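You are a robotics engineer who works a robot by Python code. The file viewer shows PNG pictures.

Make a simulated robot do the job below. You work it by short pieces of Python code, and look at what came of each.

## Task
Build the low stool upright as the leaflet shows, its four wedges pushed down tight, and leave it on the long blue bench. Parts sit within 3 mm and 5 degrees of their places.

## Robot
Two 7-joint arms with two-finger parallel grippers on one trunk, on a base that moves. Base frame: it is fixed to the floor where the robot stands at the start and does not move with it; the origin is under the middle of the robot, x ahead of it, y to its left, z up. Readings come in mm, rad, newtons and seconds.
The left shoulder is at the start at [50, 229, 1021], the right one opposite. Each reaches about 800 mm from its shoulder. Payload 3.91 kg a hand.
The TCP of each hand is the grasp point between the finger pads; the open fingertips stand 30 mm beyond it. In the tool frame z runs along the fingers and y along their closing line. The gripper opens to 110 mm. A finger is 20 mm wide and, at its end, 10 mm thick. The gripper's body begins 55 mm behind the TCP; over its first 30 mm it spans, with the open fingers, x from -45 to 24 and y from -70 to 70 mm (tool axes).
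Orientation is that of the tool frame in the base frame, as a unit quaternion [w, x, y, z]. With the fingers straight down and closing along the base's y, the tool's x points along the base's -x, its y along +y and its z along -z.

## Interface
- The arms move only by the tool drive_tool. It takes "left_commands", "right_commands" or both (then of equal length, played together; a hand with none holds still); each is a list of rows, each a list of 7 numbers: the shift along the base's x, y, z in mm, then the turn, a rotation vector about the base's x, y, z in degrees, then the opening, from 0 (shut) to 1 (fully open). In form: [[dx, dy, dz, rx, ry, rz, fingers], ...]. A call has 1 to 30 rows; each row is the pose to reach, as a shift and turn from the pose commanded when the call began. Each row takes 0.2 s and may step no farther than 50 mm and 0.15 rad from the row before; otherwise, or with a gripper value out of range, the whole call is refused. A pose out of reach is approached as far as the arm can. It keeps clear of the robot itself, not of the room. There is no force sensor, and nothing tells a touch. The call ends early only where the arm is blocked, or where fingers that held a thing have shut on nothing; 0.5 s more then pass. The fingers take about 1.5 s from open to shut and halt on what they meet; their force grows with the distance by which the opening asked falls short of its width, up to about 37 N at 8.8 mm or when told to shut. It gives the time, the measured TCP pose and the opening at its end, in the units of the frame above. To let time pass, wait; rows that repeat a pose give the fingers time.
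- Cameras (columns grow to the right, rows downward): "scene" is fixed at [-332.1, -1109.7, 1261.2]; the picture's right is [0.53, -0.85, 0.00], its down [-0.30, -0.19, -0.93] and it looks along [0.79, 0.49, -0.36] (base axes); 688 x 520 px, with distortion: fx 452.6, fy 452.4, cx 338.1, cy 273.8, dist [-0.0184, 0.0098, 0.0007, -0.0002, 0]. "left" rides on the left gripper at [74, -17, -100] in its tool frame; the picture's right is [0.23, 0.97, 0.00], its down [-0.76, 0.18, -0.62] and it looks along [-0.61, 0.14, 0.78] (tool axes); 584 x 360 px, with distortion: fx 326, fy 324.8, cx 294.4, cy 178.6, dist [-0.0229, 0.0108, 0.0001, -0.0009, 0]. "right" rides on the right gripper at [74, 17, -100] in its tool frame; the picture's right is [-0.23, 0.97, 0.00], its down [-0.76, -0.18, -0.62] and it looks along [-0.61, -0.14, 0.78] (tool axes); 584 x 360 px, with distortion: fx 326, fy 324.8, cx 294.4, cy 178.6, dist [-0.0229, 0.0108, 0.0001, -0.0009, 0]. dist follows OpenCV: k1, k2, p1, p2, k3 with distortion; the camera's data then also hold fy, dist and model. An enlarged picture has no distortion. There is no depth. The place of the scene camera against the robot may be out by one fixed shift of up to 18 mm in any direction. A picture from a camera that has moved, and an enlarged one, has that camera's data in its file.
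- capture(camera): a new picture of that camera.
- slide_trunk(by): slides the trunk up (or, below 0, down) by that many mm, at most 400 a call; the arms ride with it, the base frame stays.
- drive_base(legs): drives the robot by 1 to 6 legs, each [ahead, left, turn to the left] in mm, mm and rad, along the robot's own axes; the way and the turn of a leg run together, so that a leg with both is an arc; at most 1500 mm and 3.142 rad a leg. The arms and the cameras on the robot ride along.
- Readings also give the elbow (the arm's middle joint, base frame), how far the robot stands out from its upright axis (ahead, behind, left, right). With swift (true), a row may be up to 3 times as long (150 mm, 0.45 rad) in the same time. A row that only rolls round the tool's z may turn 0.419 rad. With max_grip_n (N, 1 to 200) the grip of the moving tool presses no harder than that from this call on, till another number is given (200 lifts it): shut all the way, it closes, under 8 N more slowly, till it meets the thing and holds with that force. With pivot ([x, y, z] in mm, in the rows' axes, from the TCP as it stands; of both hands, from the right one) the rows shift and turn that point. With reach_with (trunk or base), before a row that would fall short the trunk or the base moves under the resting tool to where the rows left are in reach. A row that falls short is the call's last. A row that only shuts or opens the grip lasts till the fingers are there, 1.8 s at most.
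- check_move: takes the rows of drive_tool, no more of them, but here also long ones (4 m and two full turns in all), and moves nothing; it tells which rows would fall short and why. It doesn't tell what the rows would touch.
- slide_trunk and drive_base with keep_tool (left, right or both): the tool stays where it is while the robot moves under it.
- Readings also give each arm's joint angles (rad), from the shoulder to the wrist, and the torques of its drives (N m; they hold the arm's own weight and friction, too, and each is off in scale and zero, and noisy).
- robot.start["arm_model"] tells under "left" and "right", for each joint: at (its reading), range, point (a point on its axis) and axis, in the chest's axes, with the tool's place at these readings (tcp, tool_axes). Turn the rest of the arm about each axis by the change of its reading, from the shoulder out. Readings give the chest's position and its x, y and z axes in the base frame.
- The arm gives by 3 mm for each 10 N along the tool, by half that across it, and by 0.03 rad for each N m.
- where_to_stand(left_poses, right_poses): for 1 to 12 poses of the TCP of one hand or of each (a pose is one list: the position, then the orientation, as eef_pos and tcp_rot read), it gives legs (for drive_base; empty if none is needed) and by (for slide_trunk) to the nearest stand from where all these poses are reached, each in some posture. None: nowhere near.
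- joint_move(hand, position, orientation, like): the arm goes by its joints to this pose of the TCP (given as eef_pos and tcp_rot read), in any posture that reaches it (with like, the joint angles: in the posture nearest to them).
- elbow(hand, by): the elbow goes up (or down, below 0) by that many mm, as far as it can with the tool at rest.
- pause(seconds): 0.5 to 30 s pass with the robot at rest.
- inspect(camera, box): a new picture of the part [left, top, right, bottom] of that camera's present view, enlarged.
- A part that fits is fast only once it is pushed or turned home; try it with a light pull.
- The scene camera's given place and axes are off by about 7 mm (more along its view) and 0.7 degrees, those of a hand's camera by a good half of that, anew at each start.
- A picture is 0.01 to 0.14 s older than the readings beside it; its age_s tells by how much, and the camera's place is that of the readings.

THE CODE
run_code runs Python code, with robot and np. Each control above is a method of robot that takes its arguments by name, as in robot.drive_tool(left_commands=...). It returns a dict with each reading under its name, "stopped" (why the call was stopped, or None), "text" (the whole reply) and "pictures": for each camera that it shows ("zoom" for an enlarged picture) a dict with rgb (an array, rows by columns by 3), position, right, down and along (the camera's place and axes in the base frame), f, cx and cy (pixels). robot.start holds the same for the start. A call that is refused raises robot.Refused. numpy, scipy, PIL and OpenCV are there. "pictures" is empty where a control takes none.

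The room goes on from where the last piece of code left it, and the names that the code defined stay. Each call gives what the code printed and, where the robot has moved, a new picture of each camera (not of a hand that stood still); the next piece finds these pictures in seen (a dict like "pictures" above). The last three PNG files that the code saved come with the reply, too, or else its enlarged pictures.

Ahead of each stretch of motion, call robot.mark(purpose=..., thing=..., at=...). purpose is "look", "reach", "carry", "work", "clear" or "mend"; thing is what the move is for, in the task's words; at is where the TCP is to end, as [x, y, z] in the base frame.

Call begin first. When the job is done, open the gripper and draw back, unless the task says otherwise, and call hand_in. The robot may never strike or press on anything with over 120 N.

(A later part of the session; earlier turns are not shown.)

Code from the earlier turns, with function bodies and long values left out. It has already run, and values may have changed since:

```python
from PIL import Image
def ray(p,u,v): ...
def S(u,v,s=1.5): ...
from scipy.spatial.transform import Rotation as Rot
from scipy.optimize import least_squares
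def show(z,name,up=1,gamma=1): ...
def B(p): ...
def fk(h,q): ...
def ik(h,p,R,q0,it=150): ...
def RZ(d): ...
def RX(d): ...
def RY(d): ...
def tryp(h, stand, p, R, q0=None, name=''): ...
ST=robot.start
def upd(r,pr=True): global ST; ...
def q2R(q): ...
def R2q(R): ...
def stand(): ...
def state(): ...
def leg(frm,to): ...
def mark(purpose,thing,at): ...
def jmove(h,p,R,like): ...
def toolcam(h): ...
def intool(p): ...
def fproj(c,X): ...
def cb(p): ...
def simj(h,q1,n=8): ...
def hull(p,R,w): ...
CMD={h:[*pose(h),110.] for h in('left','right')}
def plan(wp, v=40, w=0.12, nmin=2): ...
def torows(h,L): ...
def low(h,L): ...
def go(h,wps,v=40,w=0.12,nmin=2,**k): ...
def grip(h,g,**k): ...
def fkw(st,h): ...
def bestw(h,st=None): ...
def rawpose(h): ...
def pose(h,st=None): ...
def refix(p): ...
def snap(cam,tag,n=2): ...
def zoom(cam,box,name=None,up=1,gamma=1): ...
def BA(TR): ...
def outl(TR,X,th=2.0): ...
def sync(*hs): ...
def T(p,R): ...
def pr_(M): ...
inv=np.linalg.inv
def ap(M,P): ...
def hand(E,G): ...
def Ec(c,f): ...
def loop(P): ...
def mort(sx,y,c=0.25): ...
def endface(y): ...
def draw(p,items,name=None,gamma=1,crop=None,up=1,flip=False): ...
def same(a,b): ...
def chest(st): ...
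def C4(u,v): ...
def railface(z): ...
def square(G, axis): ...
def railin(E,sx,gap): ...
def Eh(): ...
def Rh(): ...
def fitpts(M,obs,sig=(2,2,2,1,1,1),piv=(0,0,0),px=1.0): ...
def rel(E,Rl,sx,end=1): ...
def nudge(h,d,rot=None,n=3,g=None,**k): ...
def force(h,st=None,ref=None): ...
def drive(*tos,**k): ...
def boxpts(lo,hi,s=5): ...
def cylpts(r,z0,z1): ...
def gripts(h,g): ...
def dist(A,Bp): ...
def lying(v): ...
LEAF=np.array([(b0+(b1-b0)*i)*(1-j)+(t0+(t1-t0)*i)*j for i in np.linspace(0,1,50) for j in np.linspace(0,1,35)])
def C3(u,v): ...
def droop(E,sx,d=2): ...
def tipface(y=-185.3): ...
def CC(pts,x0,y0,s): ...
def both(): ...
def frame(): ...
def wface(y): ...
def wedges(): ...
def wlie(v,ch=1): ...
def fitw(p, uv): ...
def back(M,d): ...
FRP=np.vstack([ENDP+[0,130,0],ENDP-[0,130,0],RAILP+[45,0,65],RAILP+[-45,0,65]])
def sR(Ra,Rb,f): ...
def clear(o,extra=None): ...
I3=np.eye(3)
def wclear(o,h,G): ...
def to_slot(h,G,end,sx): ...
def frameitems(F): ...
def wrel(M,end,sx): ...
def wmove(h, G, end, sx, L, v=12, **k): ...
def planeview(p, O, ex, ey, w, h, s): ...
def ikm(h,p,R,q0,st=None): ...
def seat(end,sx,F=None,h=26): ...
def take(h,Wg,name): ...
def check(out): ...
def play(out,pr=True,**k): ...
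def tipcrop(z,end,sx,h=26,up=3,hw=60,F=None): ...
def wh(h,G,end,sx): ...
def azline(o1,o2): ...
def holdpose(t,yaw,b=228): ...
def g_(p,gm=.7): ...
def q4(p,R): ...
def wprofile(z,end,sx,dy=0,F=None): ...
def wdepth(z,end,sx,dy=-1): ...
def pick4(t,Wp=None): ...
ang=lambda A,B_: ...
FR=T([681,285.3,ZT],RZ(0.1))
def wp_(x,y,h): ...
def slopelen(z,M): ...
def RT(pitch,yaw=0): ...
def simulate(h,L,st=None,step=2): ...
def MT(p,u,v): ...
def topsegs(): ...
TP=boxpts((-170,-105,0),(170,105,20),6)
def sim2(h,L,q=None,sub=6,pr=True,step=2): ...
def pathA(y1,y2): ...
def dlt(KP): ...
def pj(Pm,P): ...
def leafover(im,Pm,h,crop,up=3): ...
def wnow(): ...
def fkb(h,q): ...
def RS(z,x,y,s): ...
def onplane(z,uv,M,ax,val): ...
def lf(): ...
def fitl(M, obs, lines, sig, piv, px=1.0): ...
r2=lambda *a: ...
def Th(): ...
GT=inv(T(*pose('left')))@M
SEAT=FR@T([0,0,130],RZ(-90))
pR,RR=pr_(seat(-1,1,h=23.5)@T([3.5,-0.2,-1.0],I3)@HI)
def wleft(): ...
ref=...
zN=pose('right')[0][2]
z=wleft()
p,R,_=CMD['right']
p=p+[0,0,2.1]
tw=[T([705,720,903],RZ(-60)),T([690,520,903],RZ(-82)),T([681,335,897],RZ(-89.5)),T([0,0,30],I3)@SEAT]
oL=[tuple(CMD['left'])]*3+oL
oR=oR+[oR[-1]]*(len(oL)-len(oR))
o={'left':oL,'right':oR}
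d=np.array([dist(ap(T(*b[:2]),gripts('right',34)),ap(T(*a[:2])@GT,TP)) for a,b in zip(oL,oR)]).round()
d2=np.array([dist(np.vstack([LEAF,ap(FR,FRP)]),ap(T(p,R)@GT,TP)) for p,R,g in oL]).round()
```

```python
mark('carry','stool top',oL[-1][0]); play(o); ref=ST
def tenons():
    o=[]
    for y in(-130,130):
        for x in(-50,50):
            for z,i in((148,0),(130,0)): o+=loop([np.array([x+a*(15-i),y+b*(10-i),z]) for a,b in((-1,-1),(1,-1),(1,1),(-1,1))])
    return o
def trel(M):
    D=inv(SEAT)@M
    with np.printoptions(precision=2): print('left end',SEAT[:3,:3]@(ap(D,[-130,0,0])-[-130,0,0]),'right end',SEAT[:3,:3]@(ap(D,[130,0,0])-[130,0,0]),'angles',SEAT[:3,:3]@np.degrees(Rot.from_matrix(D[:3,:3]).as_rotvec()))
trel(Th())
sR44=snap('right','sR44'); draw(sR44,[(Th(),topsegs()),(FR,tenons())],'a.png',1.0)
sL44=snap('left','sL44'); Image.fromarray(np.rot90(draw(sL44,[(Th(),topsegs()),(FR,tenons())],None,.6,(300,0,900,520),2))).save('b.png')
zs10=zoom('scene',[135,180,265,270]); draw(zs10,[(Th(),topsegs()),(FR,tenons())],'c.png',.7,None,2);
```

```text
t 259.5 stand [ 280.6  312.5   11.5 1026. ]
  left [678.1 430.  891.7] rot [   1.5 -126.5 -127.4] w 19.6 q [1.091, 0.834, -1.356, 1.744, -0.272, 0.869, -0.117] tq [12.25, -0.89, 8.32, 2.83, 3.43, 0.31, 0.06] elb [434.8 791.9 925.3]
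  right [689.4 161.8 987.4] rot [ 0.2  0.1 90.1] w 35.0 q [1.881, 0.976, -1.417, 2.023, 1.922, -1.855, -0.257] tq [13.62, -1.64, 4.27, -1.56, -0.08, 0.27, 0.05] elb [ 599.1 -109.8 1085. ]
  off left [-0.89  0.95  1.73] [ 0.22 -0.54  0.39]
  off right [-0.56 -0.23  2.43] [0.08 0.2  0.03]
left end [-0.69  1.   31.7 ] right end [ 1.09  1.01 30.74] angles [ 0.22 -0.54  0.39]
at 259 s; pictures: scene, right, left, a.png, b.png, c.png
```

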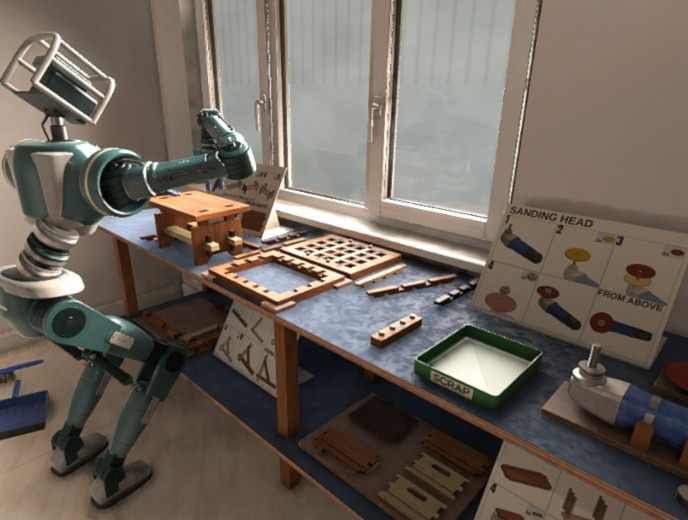

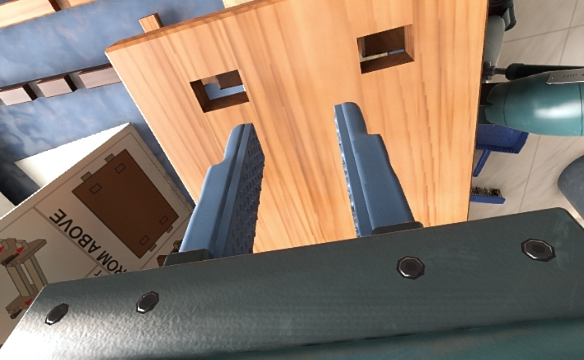

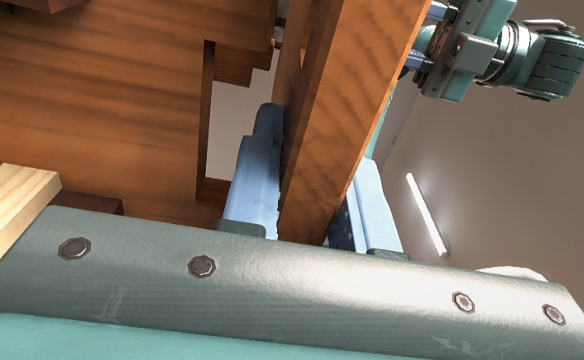

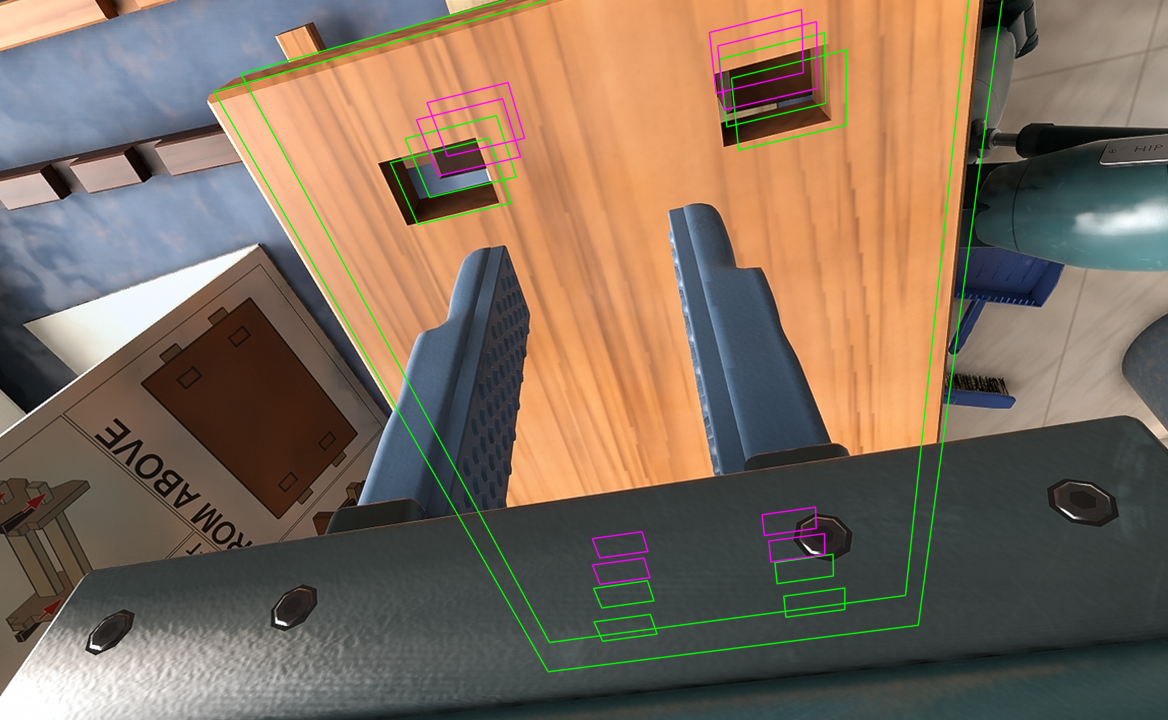

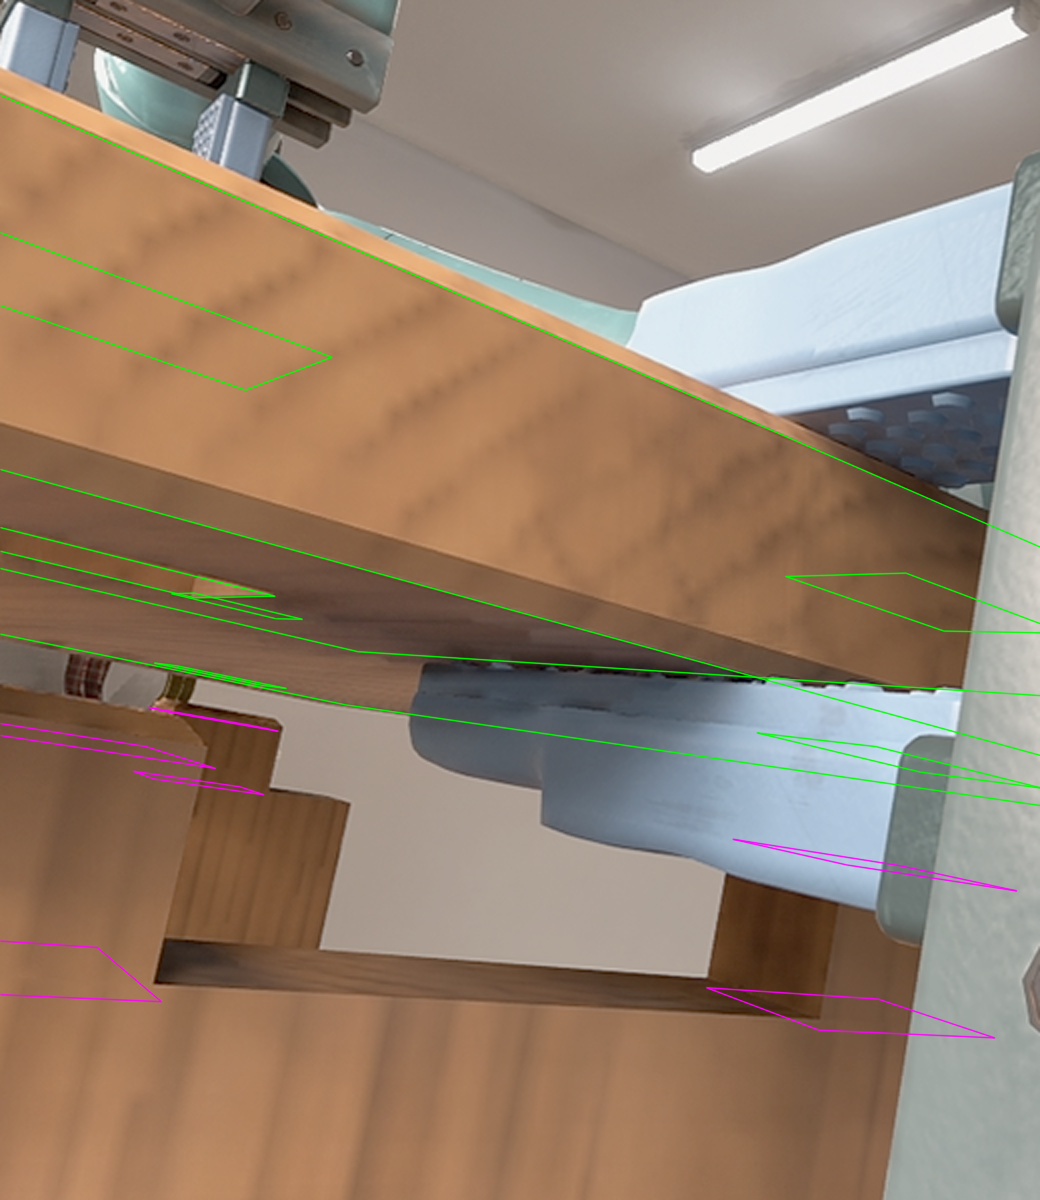

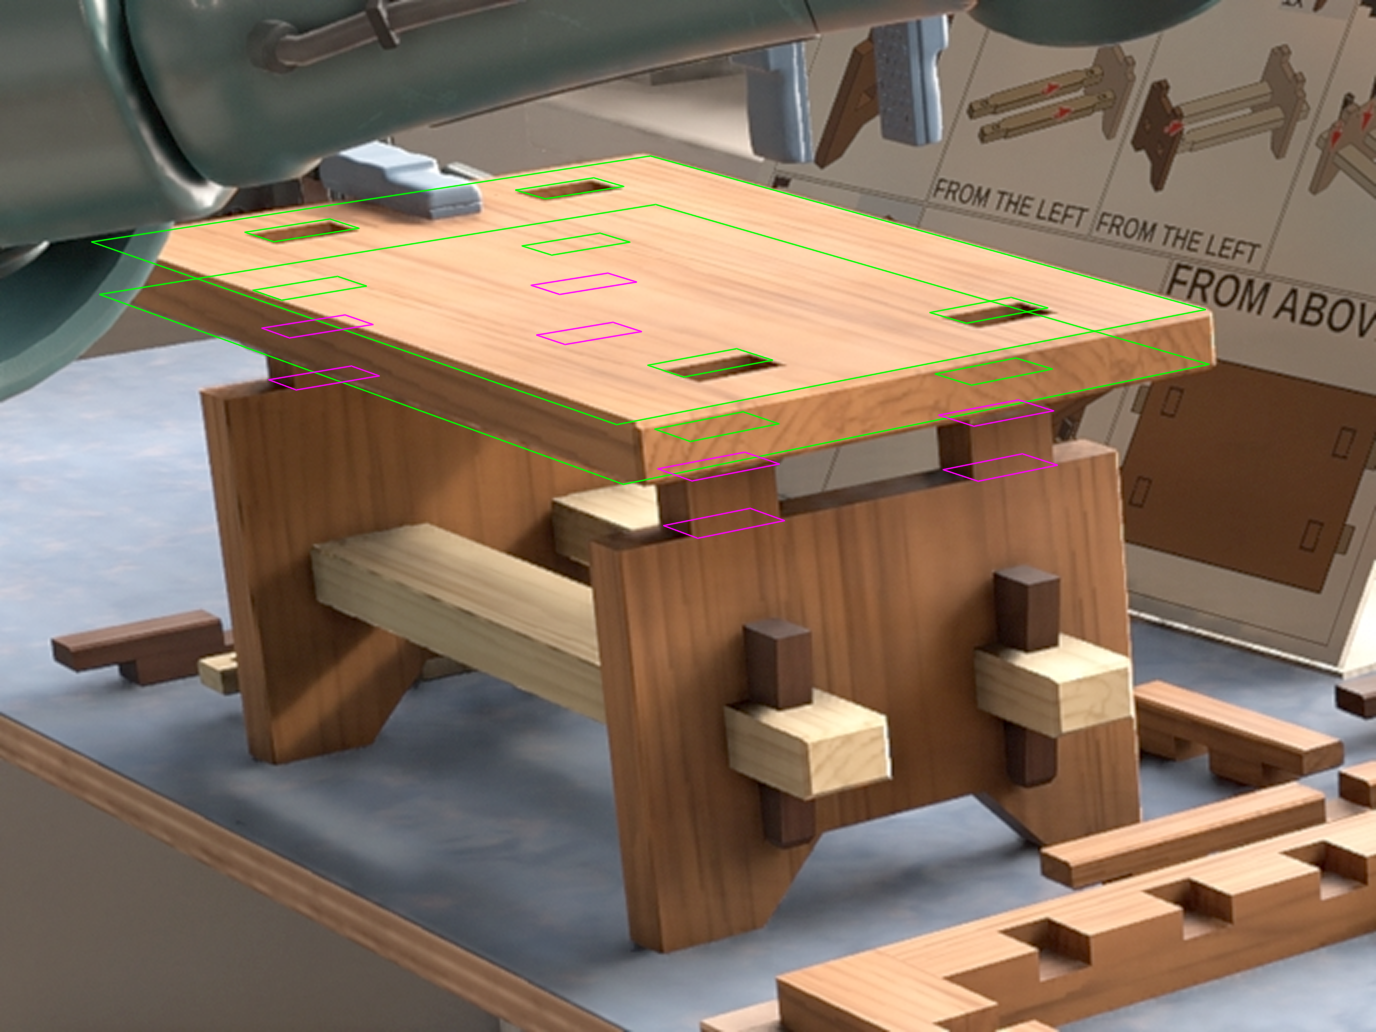

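```python
def views():
    global zM1,zM2,zN1,zS1,zS2
    zM1=zoom('right',[178,58,262,122]); zM2=zoom('right',[345,14,429,82])
    Image.fromarray(np.vstack([draw(z,[],None,.55,None,2) for z in(zM1,zM2)])).save('a.png')
    zN1=zoom('left',[185,0,325,215]); Image.fromarray(np.rot90(draw(zN1,[],None,.55,None,3))).save('b.png')
    zS1=zoom('scene',[150,186,256,244]); draw(zS1,[],'c.png',.7,None,2)
views()
```

```text
at 259 s; pictures: a.png, b.png, c.png
```

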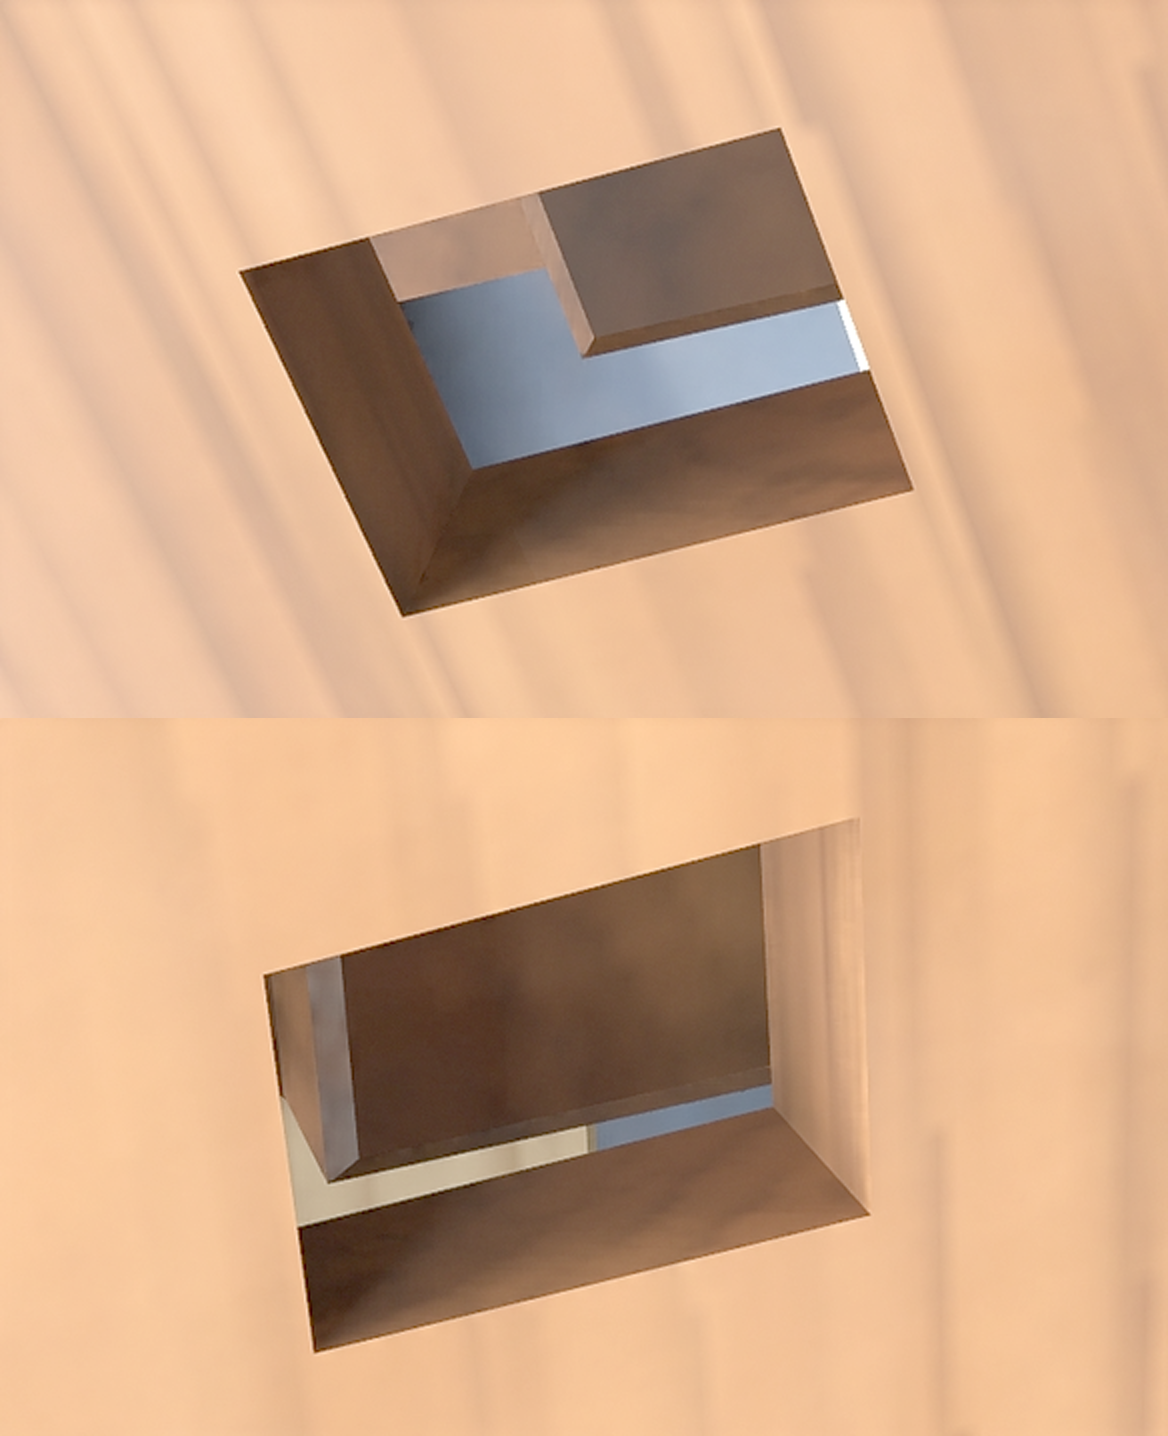

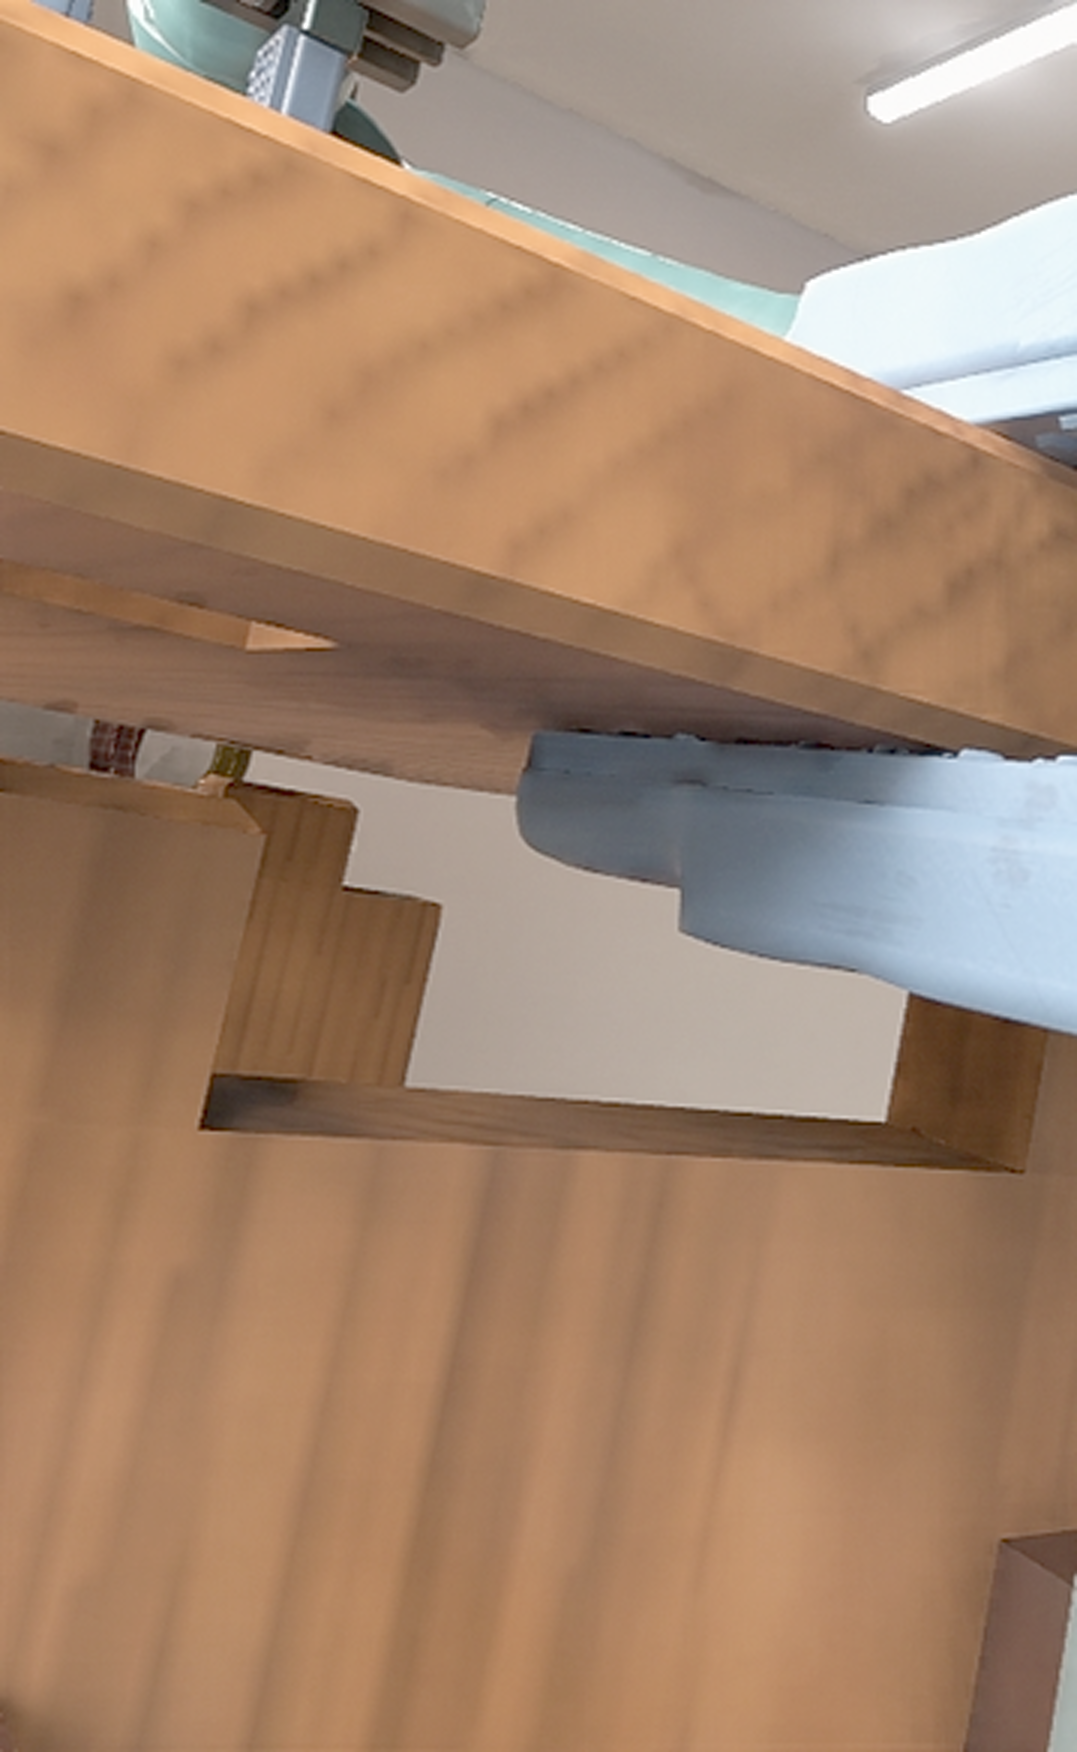

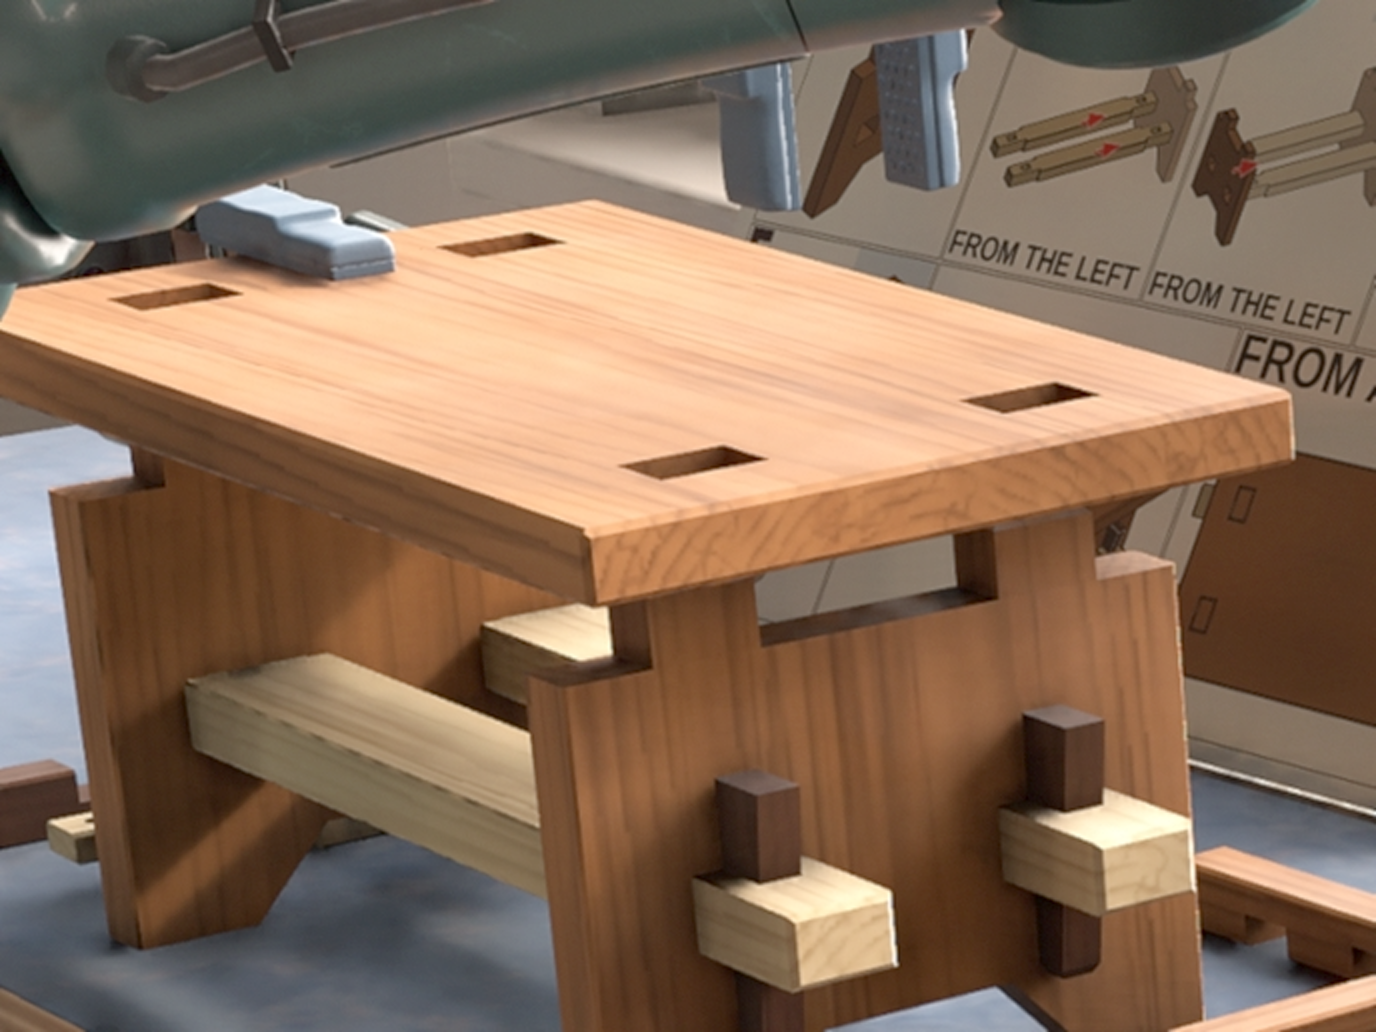

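```python
def dT(v,piv): R=Rot.from_rotvec(np.radians(v[3:])).as_matrix(); piv=np.array(piv,float); return T(v[:3]+piv-R@piv,R)
def bundle(M0,F0,pts,lines=()):
    # pts: (pic,'T'/'F',P,uv) ; lines: (pic,A,B,uvs) on the top
    cams=['right','left','scene'];cs={id(p[0]):cb(p[0]) for p in list(pts)+list(lines)}
    cpos={p[0]['cam']:cs[id(p[0])]['position'] for p in pts}
    sig=np.r_[[6,6,4,1,1,2],[2,2,.2,.05,.05,.4],[.7]*3,[.15]*3,[.7]*3,[.15]*3,[3]*3,[.05]*3]
    def un(v): return dT(v[:6],M0[:3,3])@M0,dT(v[6:12],F0[:3,3])@F0,{c:dT(v[12+6*i:18+6*i],cpos.get(c,[0,0,0])) for i,c in enumerate(cams)}
    def f(v,pr=False):
        M,F,C=un(v);r=[v/sig]
        for p,k,P,uv in pts:
            c=cs[id(p)];X=ap(C[p['cam']]@(M if k=='T' else F),P);e=(fproj(c,X)-np.array(uv))*np.linalg.norm(X-c['position'],axis=1)[:,None]/c['f']
            r.append(e.ravel()/(.5 if p['cam']=='scene' else .2))
            if pr: print(p['cam'],k,np.linalg.norm(e,axis=1))
        for p,A,B_,uv in lines:
            c=cs[id(p)];a,b=ap(C[p['cam']]@M,[A,B_])-c['position'];n=np.cross(a,b);n/=np.linalg.norm(n);r.append(np.array([ray(c,*x)[1]@n for x in uv])/0.002)
        return np.concatenate(r)
    s=least_squares(f,np.zeros(30));f(s.x,True);M,F,C=un(s.x)
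    with np.printoptions(precision=2): print(s.x.reshape(5,6))
    return M,F
s2=lambda *a:[S(x,y,2) for x,y in a]
r3=lambda z,*a:[RS(z,x,y,3) for x,y in a]
mc=lambda x,y:[(x-10.25,y-15.25,20),(x-10.25,y+15.25,20),(x+10.25,y+15.25,20),(x+10.25,y-15.25,20)]
pts=[(zM1,'T',[(140.25,65.25,20),(140.25,34.75,20),(119.75,34.75,20),(119.75,65.25,20),(119.75,65.25,0)],s2((239,271),(780,128),(914,489),(402,618),(472,470))),
(zM1,'F',[(65,-120,148)],s2((584,358))),
(zM2,'T',[(140.25,-34.75,20),(140.25,-65.25,20),(119.75,-65.25,20),(119.75,-34.75,20),(119.75,-65.25,0)],s2((263,257),(859,100),(871,498),(314,635),(773,389))),
(zM2,'F',[(-35,-120,148)],s2((329,464))),
(zN1,'T',[(-119.75,34.75,0),(-140.25,34.75,0)],r3(zN1,(247,651),(338,647))),
(zN1,'F',[(35,140,130),(-35,140,130),(-35,120,130),(35,140,148),(-90,-120,130),(-65,-120,148)],r3(zN1,(199,1130),(1025,1172),(888,1121),(264,835),(441,905),(357,810))),
(zS1,'T',mc(-130,-50)+mc(-130,50)+mc(130,-50)+mc(130,50),s2((111,299),(207,284),(244,293),(147,309),(438,247),(526,232),(562,241),(474,256),(619,466),(722,446),(768,458),(663,479),(961,401),(1054,383),(1098,395),(1004,413))),
(zS1,'F',[(-90,140,130),(-90,120,130),(-65,120,130),(-90,-120,130),(-90,-140,130),(-65,-140,130),(-35,-140,130),(35,-140,130),(65,-140,130),(90,-140,130)],s2((49,491),(78,502),(164,486),(527,678),(562,686),(651,669),(762,646),(997,600),(1097,580),(1173,563)))]
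lines=[(zN1,(-170,-99,2),(-170,99,2),r3(zN1,(2,431),(1050,752))),(zN1,(-168,-99,0),(-168,99,0),r3(zN1,(2,487),(900,738))),(zN1,(-170,-99,18),(-170,99,18),r3(zN1,(2,12),(1000,455))),(zN1,(168,-99,0),(168,99,0),r3(zN1,(2,700),(400,779)))]
M,F_=bundle(Th(),FR,pts,lines)
FR=F_; SEAT=FR@T([0,0,130],RZ(-90)); trel(M); GT=inv(T(*pose('left')))@M; print(FR[:3,3])
```

```text
right T [0.3 0.2 0.2 0.2 0.2]
right F [0.1]
right T [0.3 0.2 0.2 0.2 0.2]
right F [0.]
left T [0.5 0.5]
left F [0.  0.2 0.3 0.3 0.3 0.3]
scene T [1.4 0.8 0.8 1.4 1.  1.1 1.7 0.8 0.5 0.6 0.5 0.4 1.1 0.5 0.8 0.3]
scene F [1.2 0.5 0.6 2.1 0.6 0.9 0.5 0.4 0.4 0.6]
[[ 2.28 -1.19 -1.64  0.3   0.08  0.98]
 [ 0.47  0.77  0.17  0.05 -0.03 -0.18]
 [-0.35 -0.29  1.11  0.18  0.07 -0.02]
 [ 0.32  0.12  1.04 -0.05 -0.07 -0.06]
 [ 2.19  4.5  -1.78  0.03 -0.02  0.02]]
left end [-1.43 -0.89 30.45] right end [ 5.59 -0.79 28.36] angles [ 0.47 -0.43  1.55]
[681.5 286.1 719.9]
at 259 s; pictures: none, as the robot has not moved
```

```python
def topcmd(h,k=1.0,d=(0,0,0),rot=(0,0,0)):
    want=T(np.array(d,float)+[0,0,h],I3)@dT(np.r_[0,0,0,rot],SEAT[:3,3])@SEAT@inv(GT); p,R=pose('left')
    e=CMD['left'][0]-p; er=Rot.from_matrix(CMD['left'][1]@R.T).as_rotvec()
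    return want[:3,3]+k*e,Rot.from_rotvec(k*er).as_matrix()@want[:3,:3],0
w=topcmd(24,0.6); mark('carry','stool top',w[0]); go('left',[w],nmin=4); trel(Th()); ref=ST
views()
```

```text
t 261.0 stand [ 280.6  312.5   11.5 1026.5]
  left [679.3 431.  884.8] rot [  1.1 127.  127. ] w 19.6 q [1.082, 0.812, -1.358, 1.7, -0.269, 0.922, -0.127] tq [12.45, 0.07, 8.39, 3.38, 3.66, 0.23, -0.05] elb [434.5 792.7 923.7]
  right [689.9 161.9 987.6] rot [ 0.1 -0.  90.1] w 35.0 q [1.881, 0.976, -1.417, 2.023, 1.92, -1.854, -0.257] tq [13.54, -2.48, 4.14, -1.81, -0.01, 0.2, 0.04] elb [ 599.1 -109.8 1085. ]
  off left [-1.18  0.53  0.61] [ 0.18 -0.21 -0.01]
left end [-0.73 -0.04 23.56] right end [-1.84 -0.03 23.34] angles [ 0.05  0.11 -0.24]
at 261 s; pictures: scene, left, a.png, b.png, c.png
```

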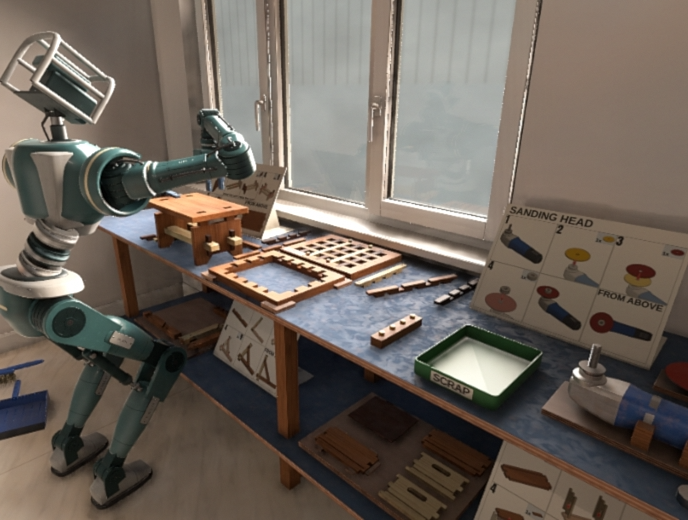

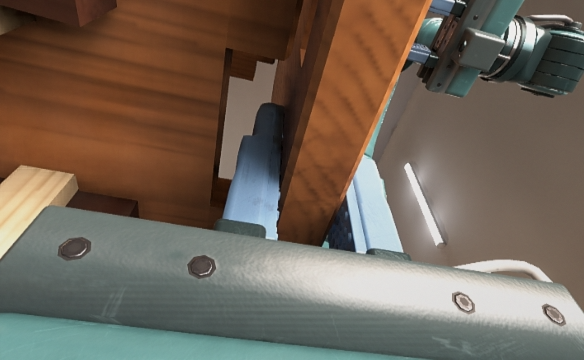

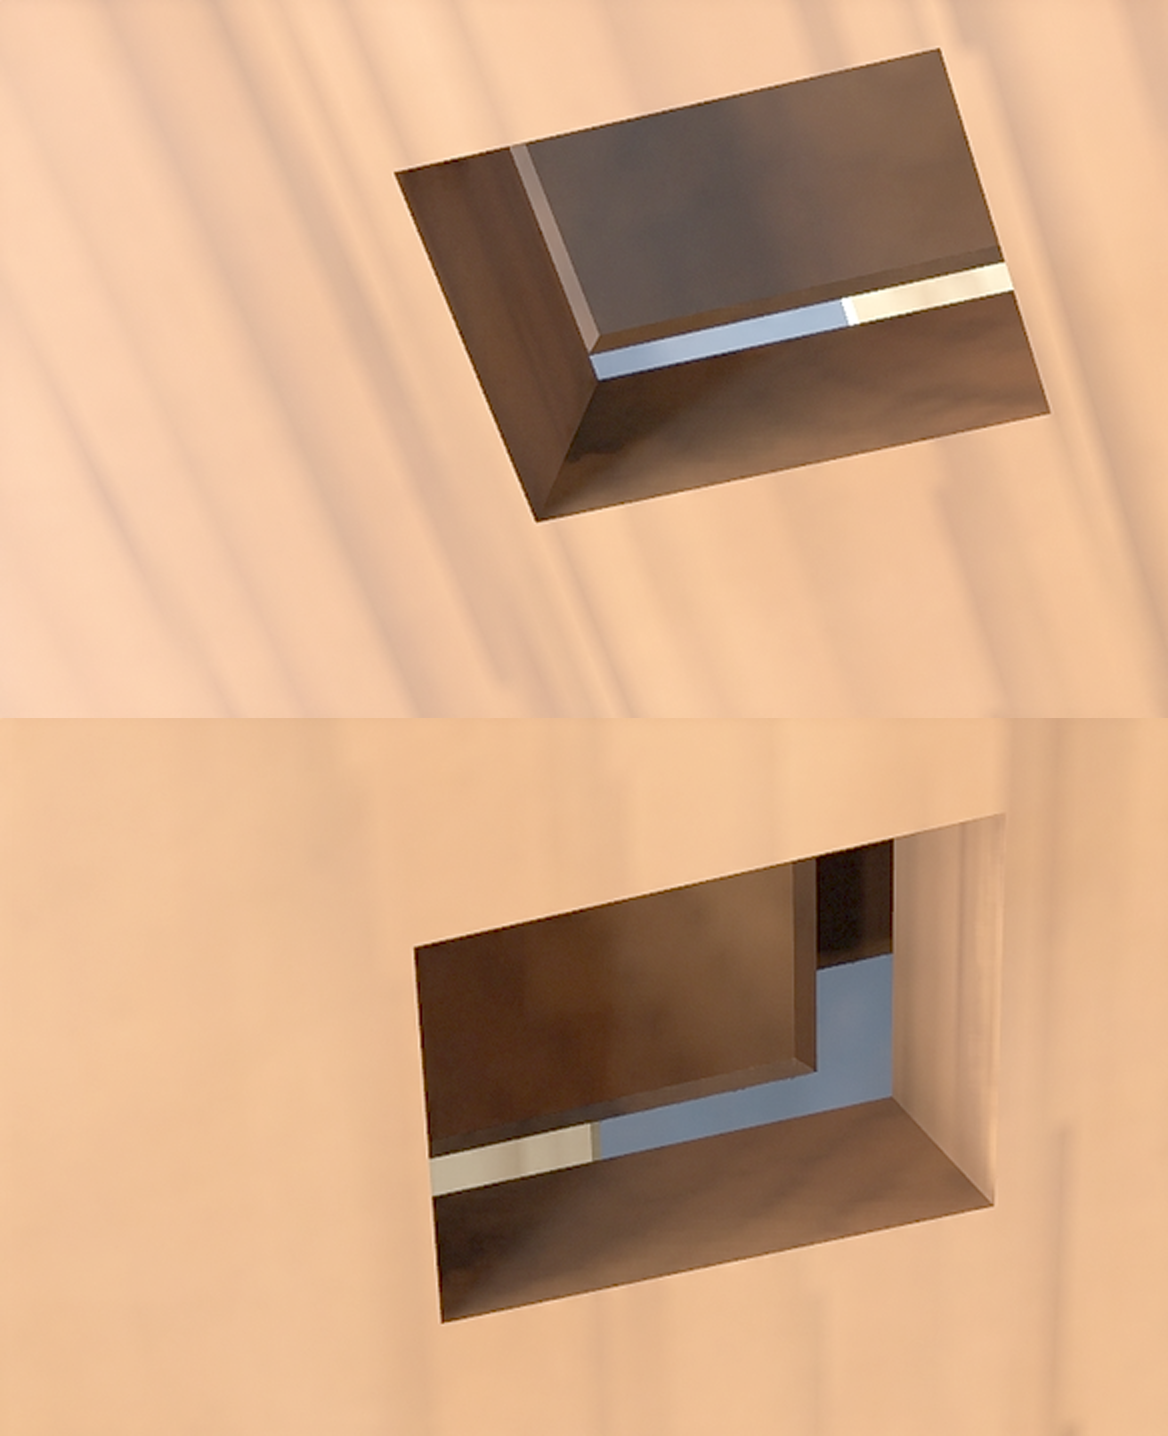

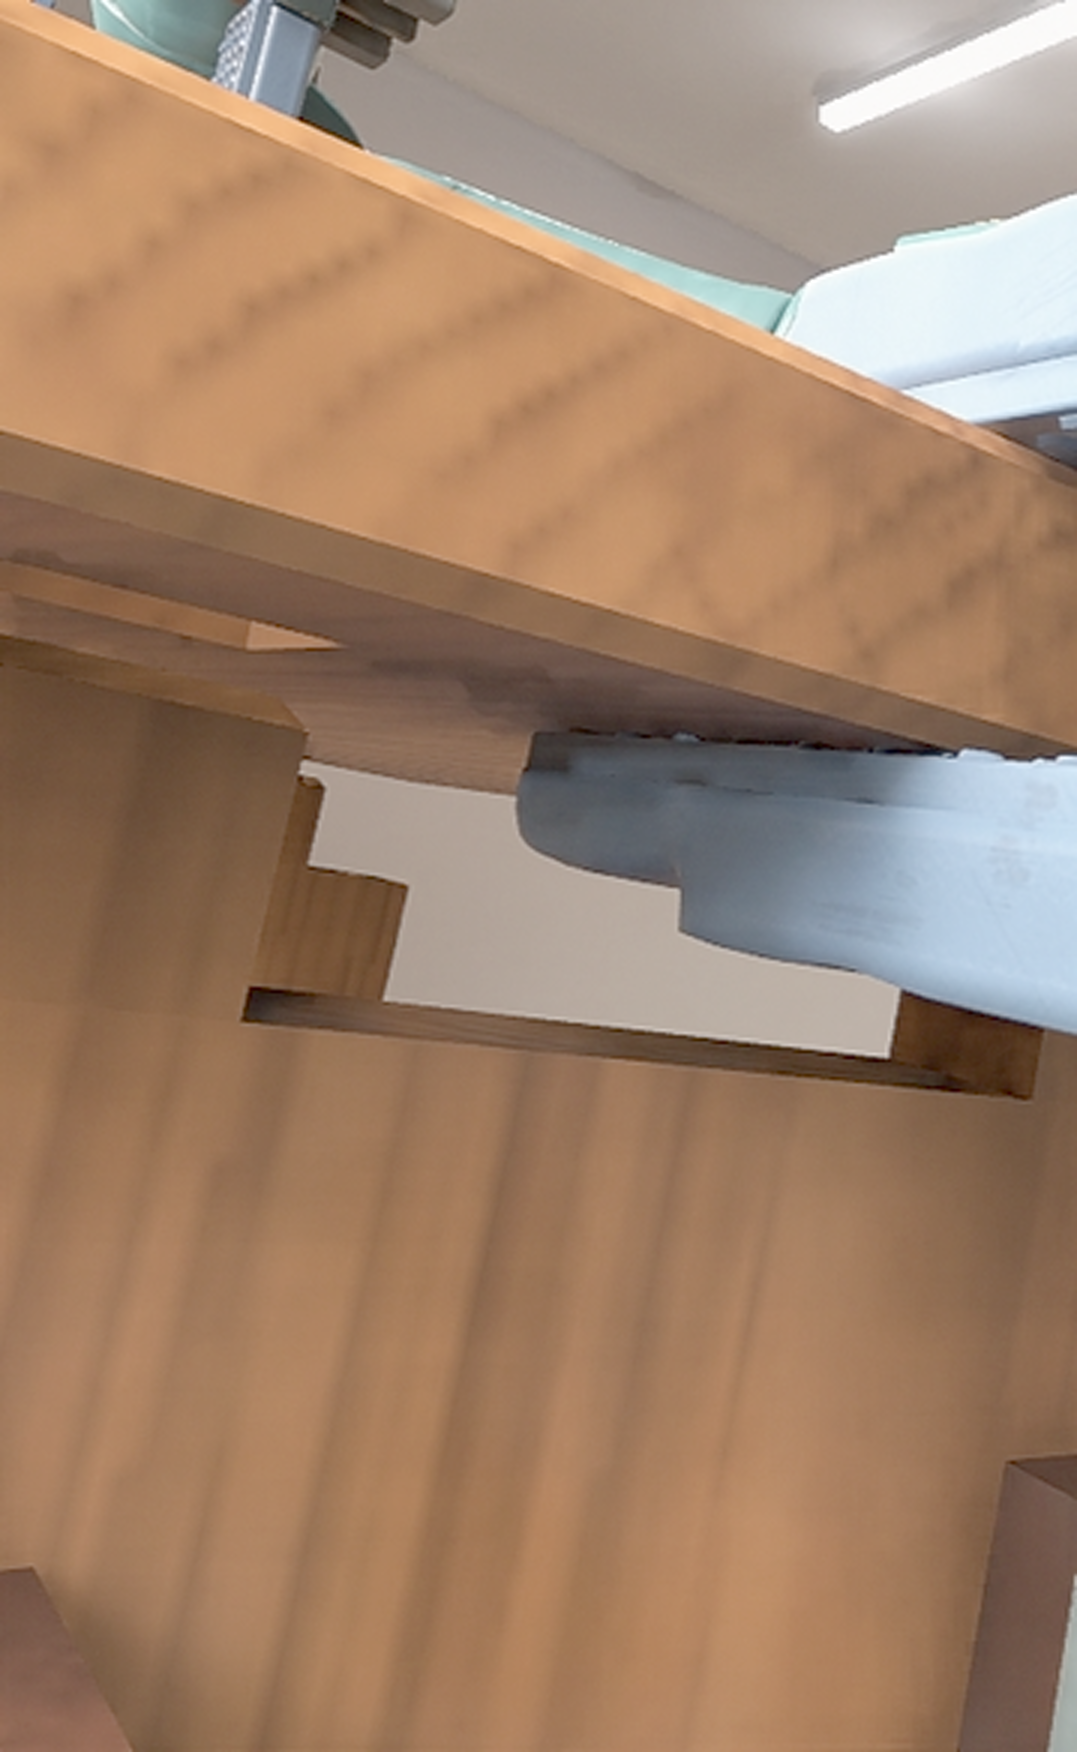

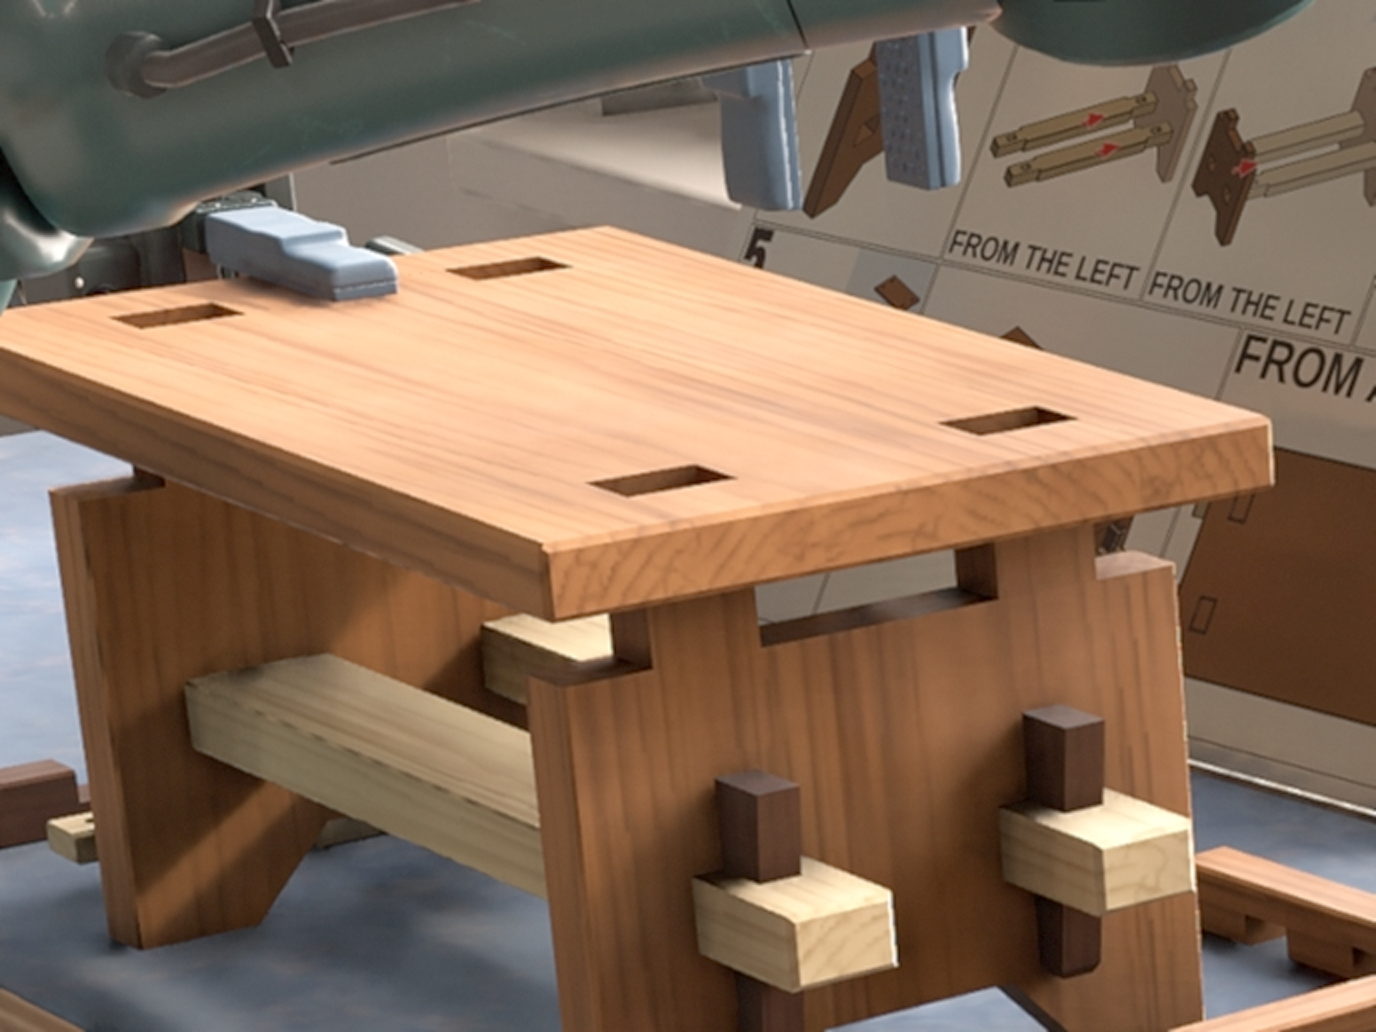

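```python
pts2=[(zM1,'T',pts[0][2],s2((394,173),(940,47),(1050,412),(537,522),(598,381))),
(zM1,'F',[(63.5,-121.5,150)],s2((599,335))),
(zM2,'T',pts[2][2],s2((414,229),(1005,94),(994,488),(441,606),(892,379))),
(zM2,'F',[(-65,-120,148)],s2((817,354))),
(zN1,'T',pts[4][2],r3(zN1,(247,651),(338,647))),
(zN1,'F',pts[5][2],r3(zN1,(241,1022),(1031,1099),(890,1058),(307,732),(408,886),(323,786))),
(zS1,'T',pts[6][2],s2((111,319),(208,302),(245,313),(147,329),(445,271),(535,256),(571,266),(481,281),(587,485),(691,465),(737,477),(631,498),(939,424),(1034,406),(1078,418),(983,436))),
(zS1,'F',pts[7][2],pts[7][3])]
lines2=[(zN1,)+l[1:] for l in lines]
M,F_=bundle(Th(),FR,pts2,lines2)
FR=F_; SEAT=FR@T([0,0,130],RZ(-90)); trel(M); GT=inv(T(*pose('left')))@M; print(FR[:3,3])
```

```text
right T [0.2 0.3 0.2 0.2 0.3]
right F [0.2]
right T [0.3 0.3 0.2 0.3 0.3]
right F [0.2]
left T [0.5 0.5]
left F [0.1 0.2 0.2 0.2 0.4 0.4]
scene T [0.9 1.5 0.9 1.5 1.  1.1 1.  1.2 0.5 1.3 0.6 0.7 1.  0.6 0.5 1.1]
scene F [1.2 0.5 0.6 2.  0.7 0.9 0.6 0.4 0.3 0.7]
[[-0.2  -0.06  0.77 -0.05 -0.05 -0.08]
 [ 0.22  0.49  0.11  0.03 -0.03 -0.02]
 [-0.25 -0.49  1.01  0.15  0.06 -0.06]
 [ 0.19  0.35  0.42 -0.02 -0.1   0.04]
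 [ 1.52  3.61 -1.32  0.01 -0.01  0.01]]
left end [-0.96 -0.52 24.04] right end [-2.34 -0.51 24.18] angles [-0.03  0.09 -0.31]
[681.7 286.6 720. ]
at 261 s; pictures: none, as the robot has not moved
```

```python
w=[topcmd(22.8,1),topcmd(20,1),topcmd(15.5,1)]; mark('carry','stool top',w[-1][0])
play({'left':[w[0],topcmd(22,1),topcmd(20.7,1),topcmd(19.3,1),topcmd(18,1),topcmd(16.5,1),w[-1]]}); trel(Th()); print(force('left',ref=ref))
def views2():
    global zM1,zM2,zN1,zS1
    zM1=zoom('right',[190,45,274,109]); zM2=zoom('right',[350,6,434,74])
    Image.fromarray(np.hstack([draw(z,[],None,.55,None,1) for z in(zM1,zM2)])).save('a.png')
    zN1=zoom('left',[185,0,325,235]); Image.fromarray(np.rot90(draw(zN1,[],None,.55,None,2))).save('b.png')
    zS1=zoom('scene',[150,186,256,244]); draw(zS1,[(FR,tenons())],'c.png',.7,None,2)
views2()
```

```text
t 263.2 stand [ 280.6  312.5   11.5 1024.4]
  left [681.  431.3 877.5] rot [  0.8 127.3 127.3] w 19.6 q [1.073, 0.808, -1.363, 1.689, -0.267, 0.92, -0.141] tq [12.73, 0.52, 8.57, 3.08, 3.66, 0.2, -0.1] elb [436.7 788.6 915.9]
  right [689.9 161.3 987.6] rot [ 0.1  0.1 90. ] w 35.0 q [1.883, 0.976, -1.417, 2.021, 1.922, -1.857, -0.257] tq [14.63, -2.4, 4.33, -1.94, -0.02, 0.13, 0.08] elb [ 600.1 -111.9 1084.3]
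  off left [-0.43  0.37  1.91] [0.17 0.   0.1 ]
left end [ 0.74 -0.16 16.8 ] right end [ 1.25 -0.16 16.84] angles [-0.01  0.21  0.11]
[0.3 1.1 0.2]
at 263 s; pictures: scene, left, a.png, b.png, c.png
```

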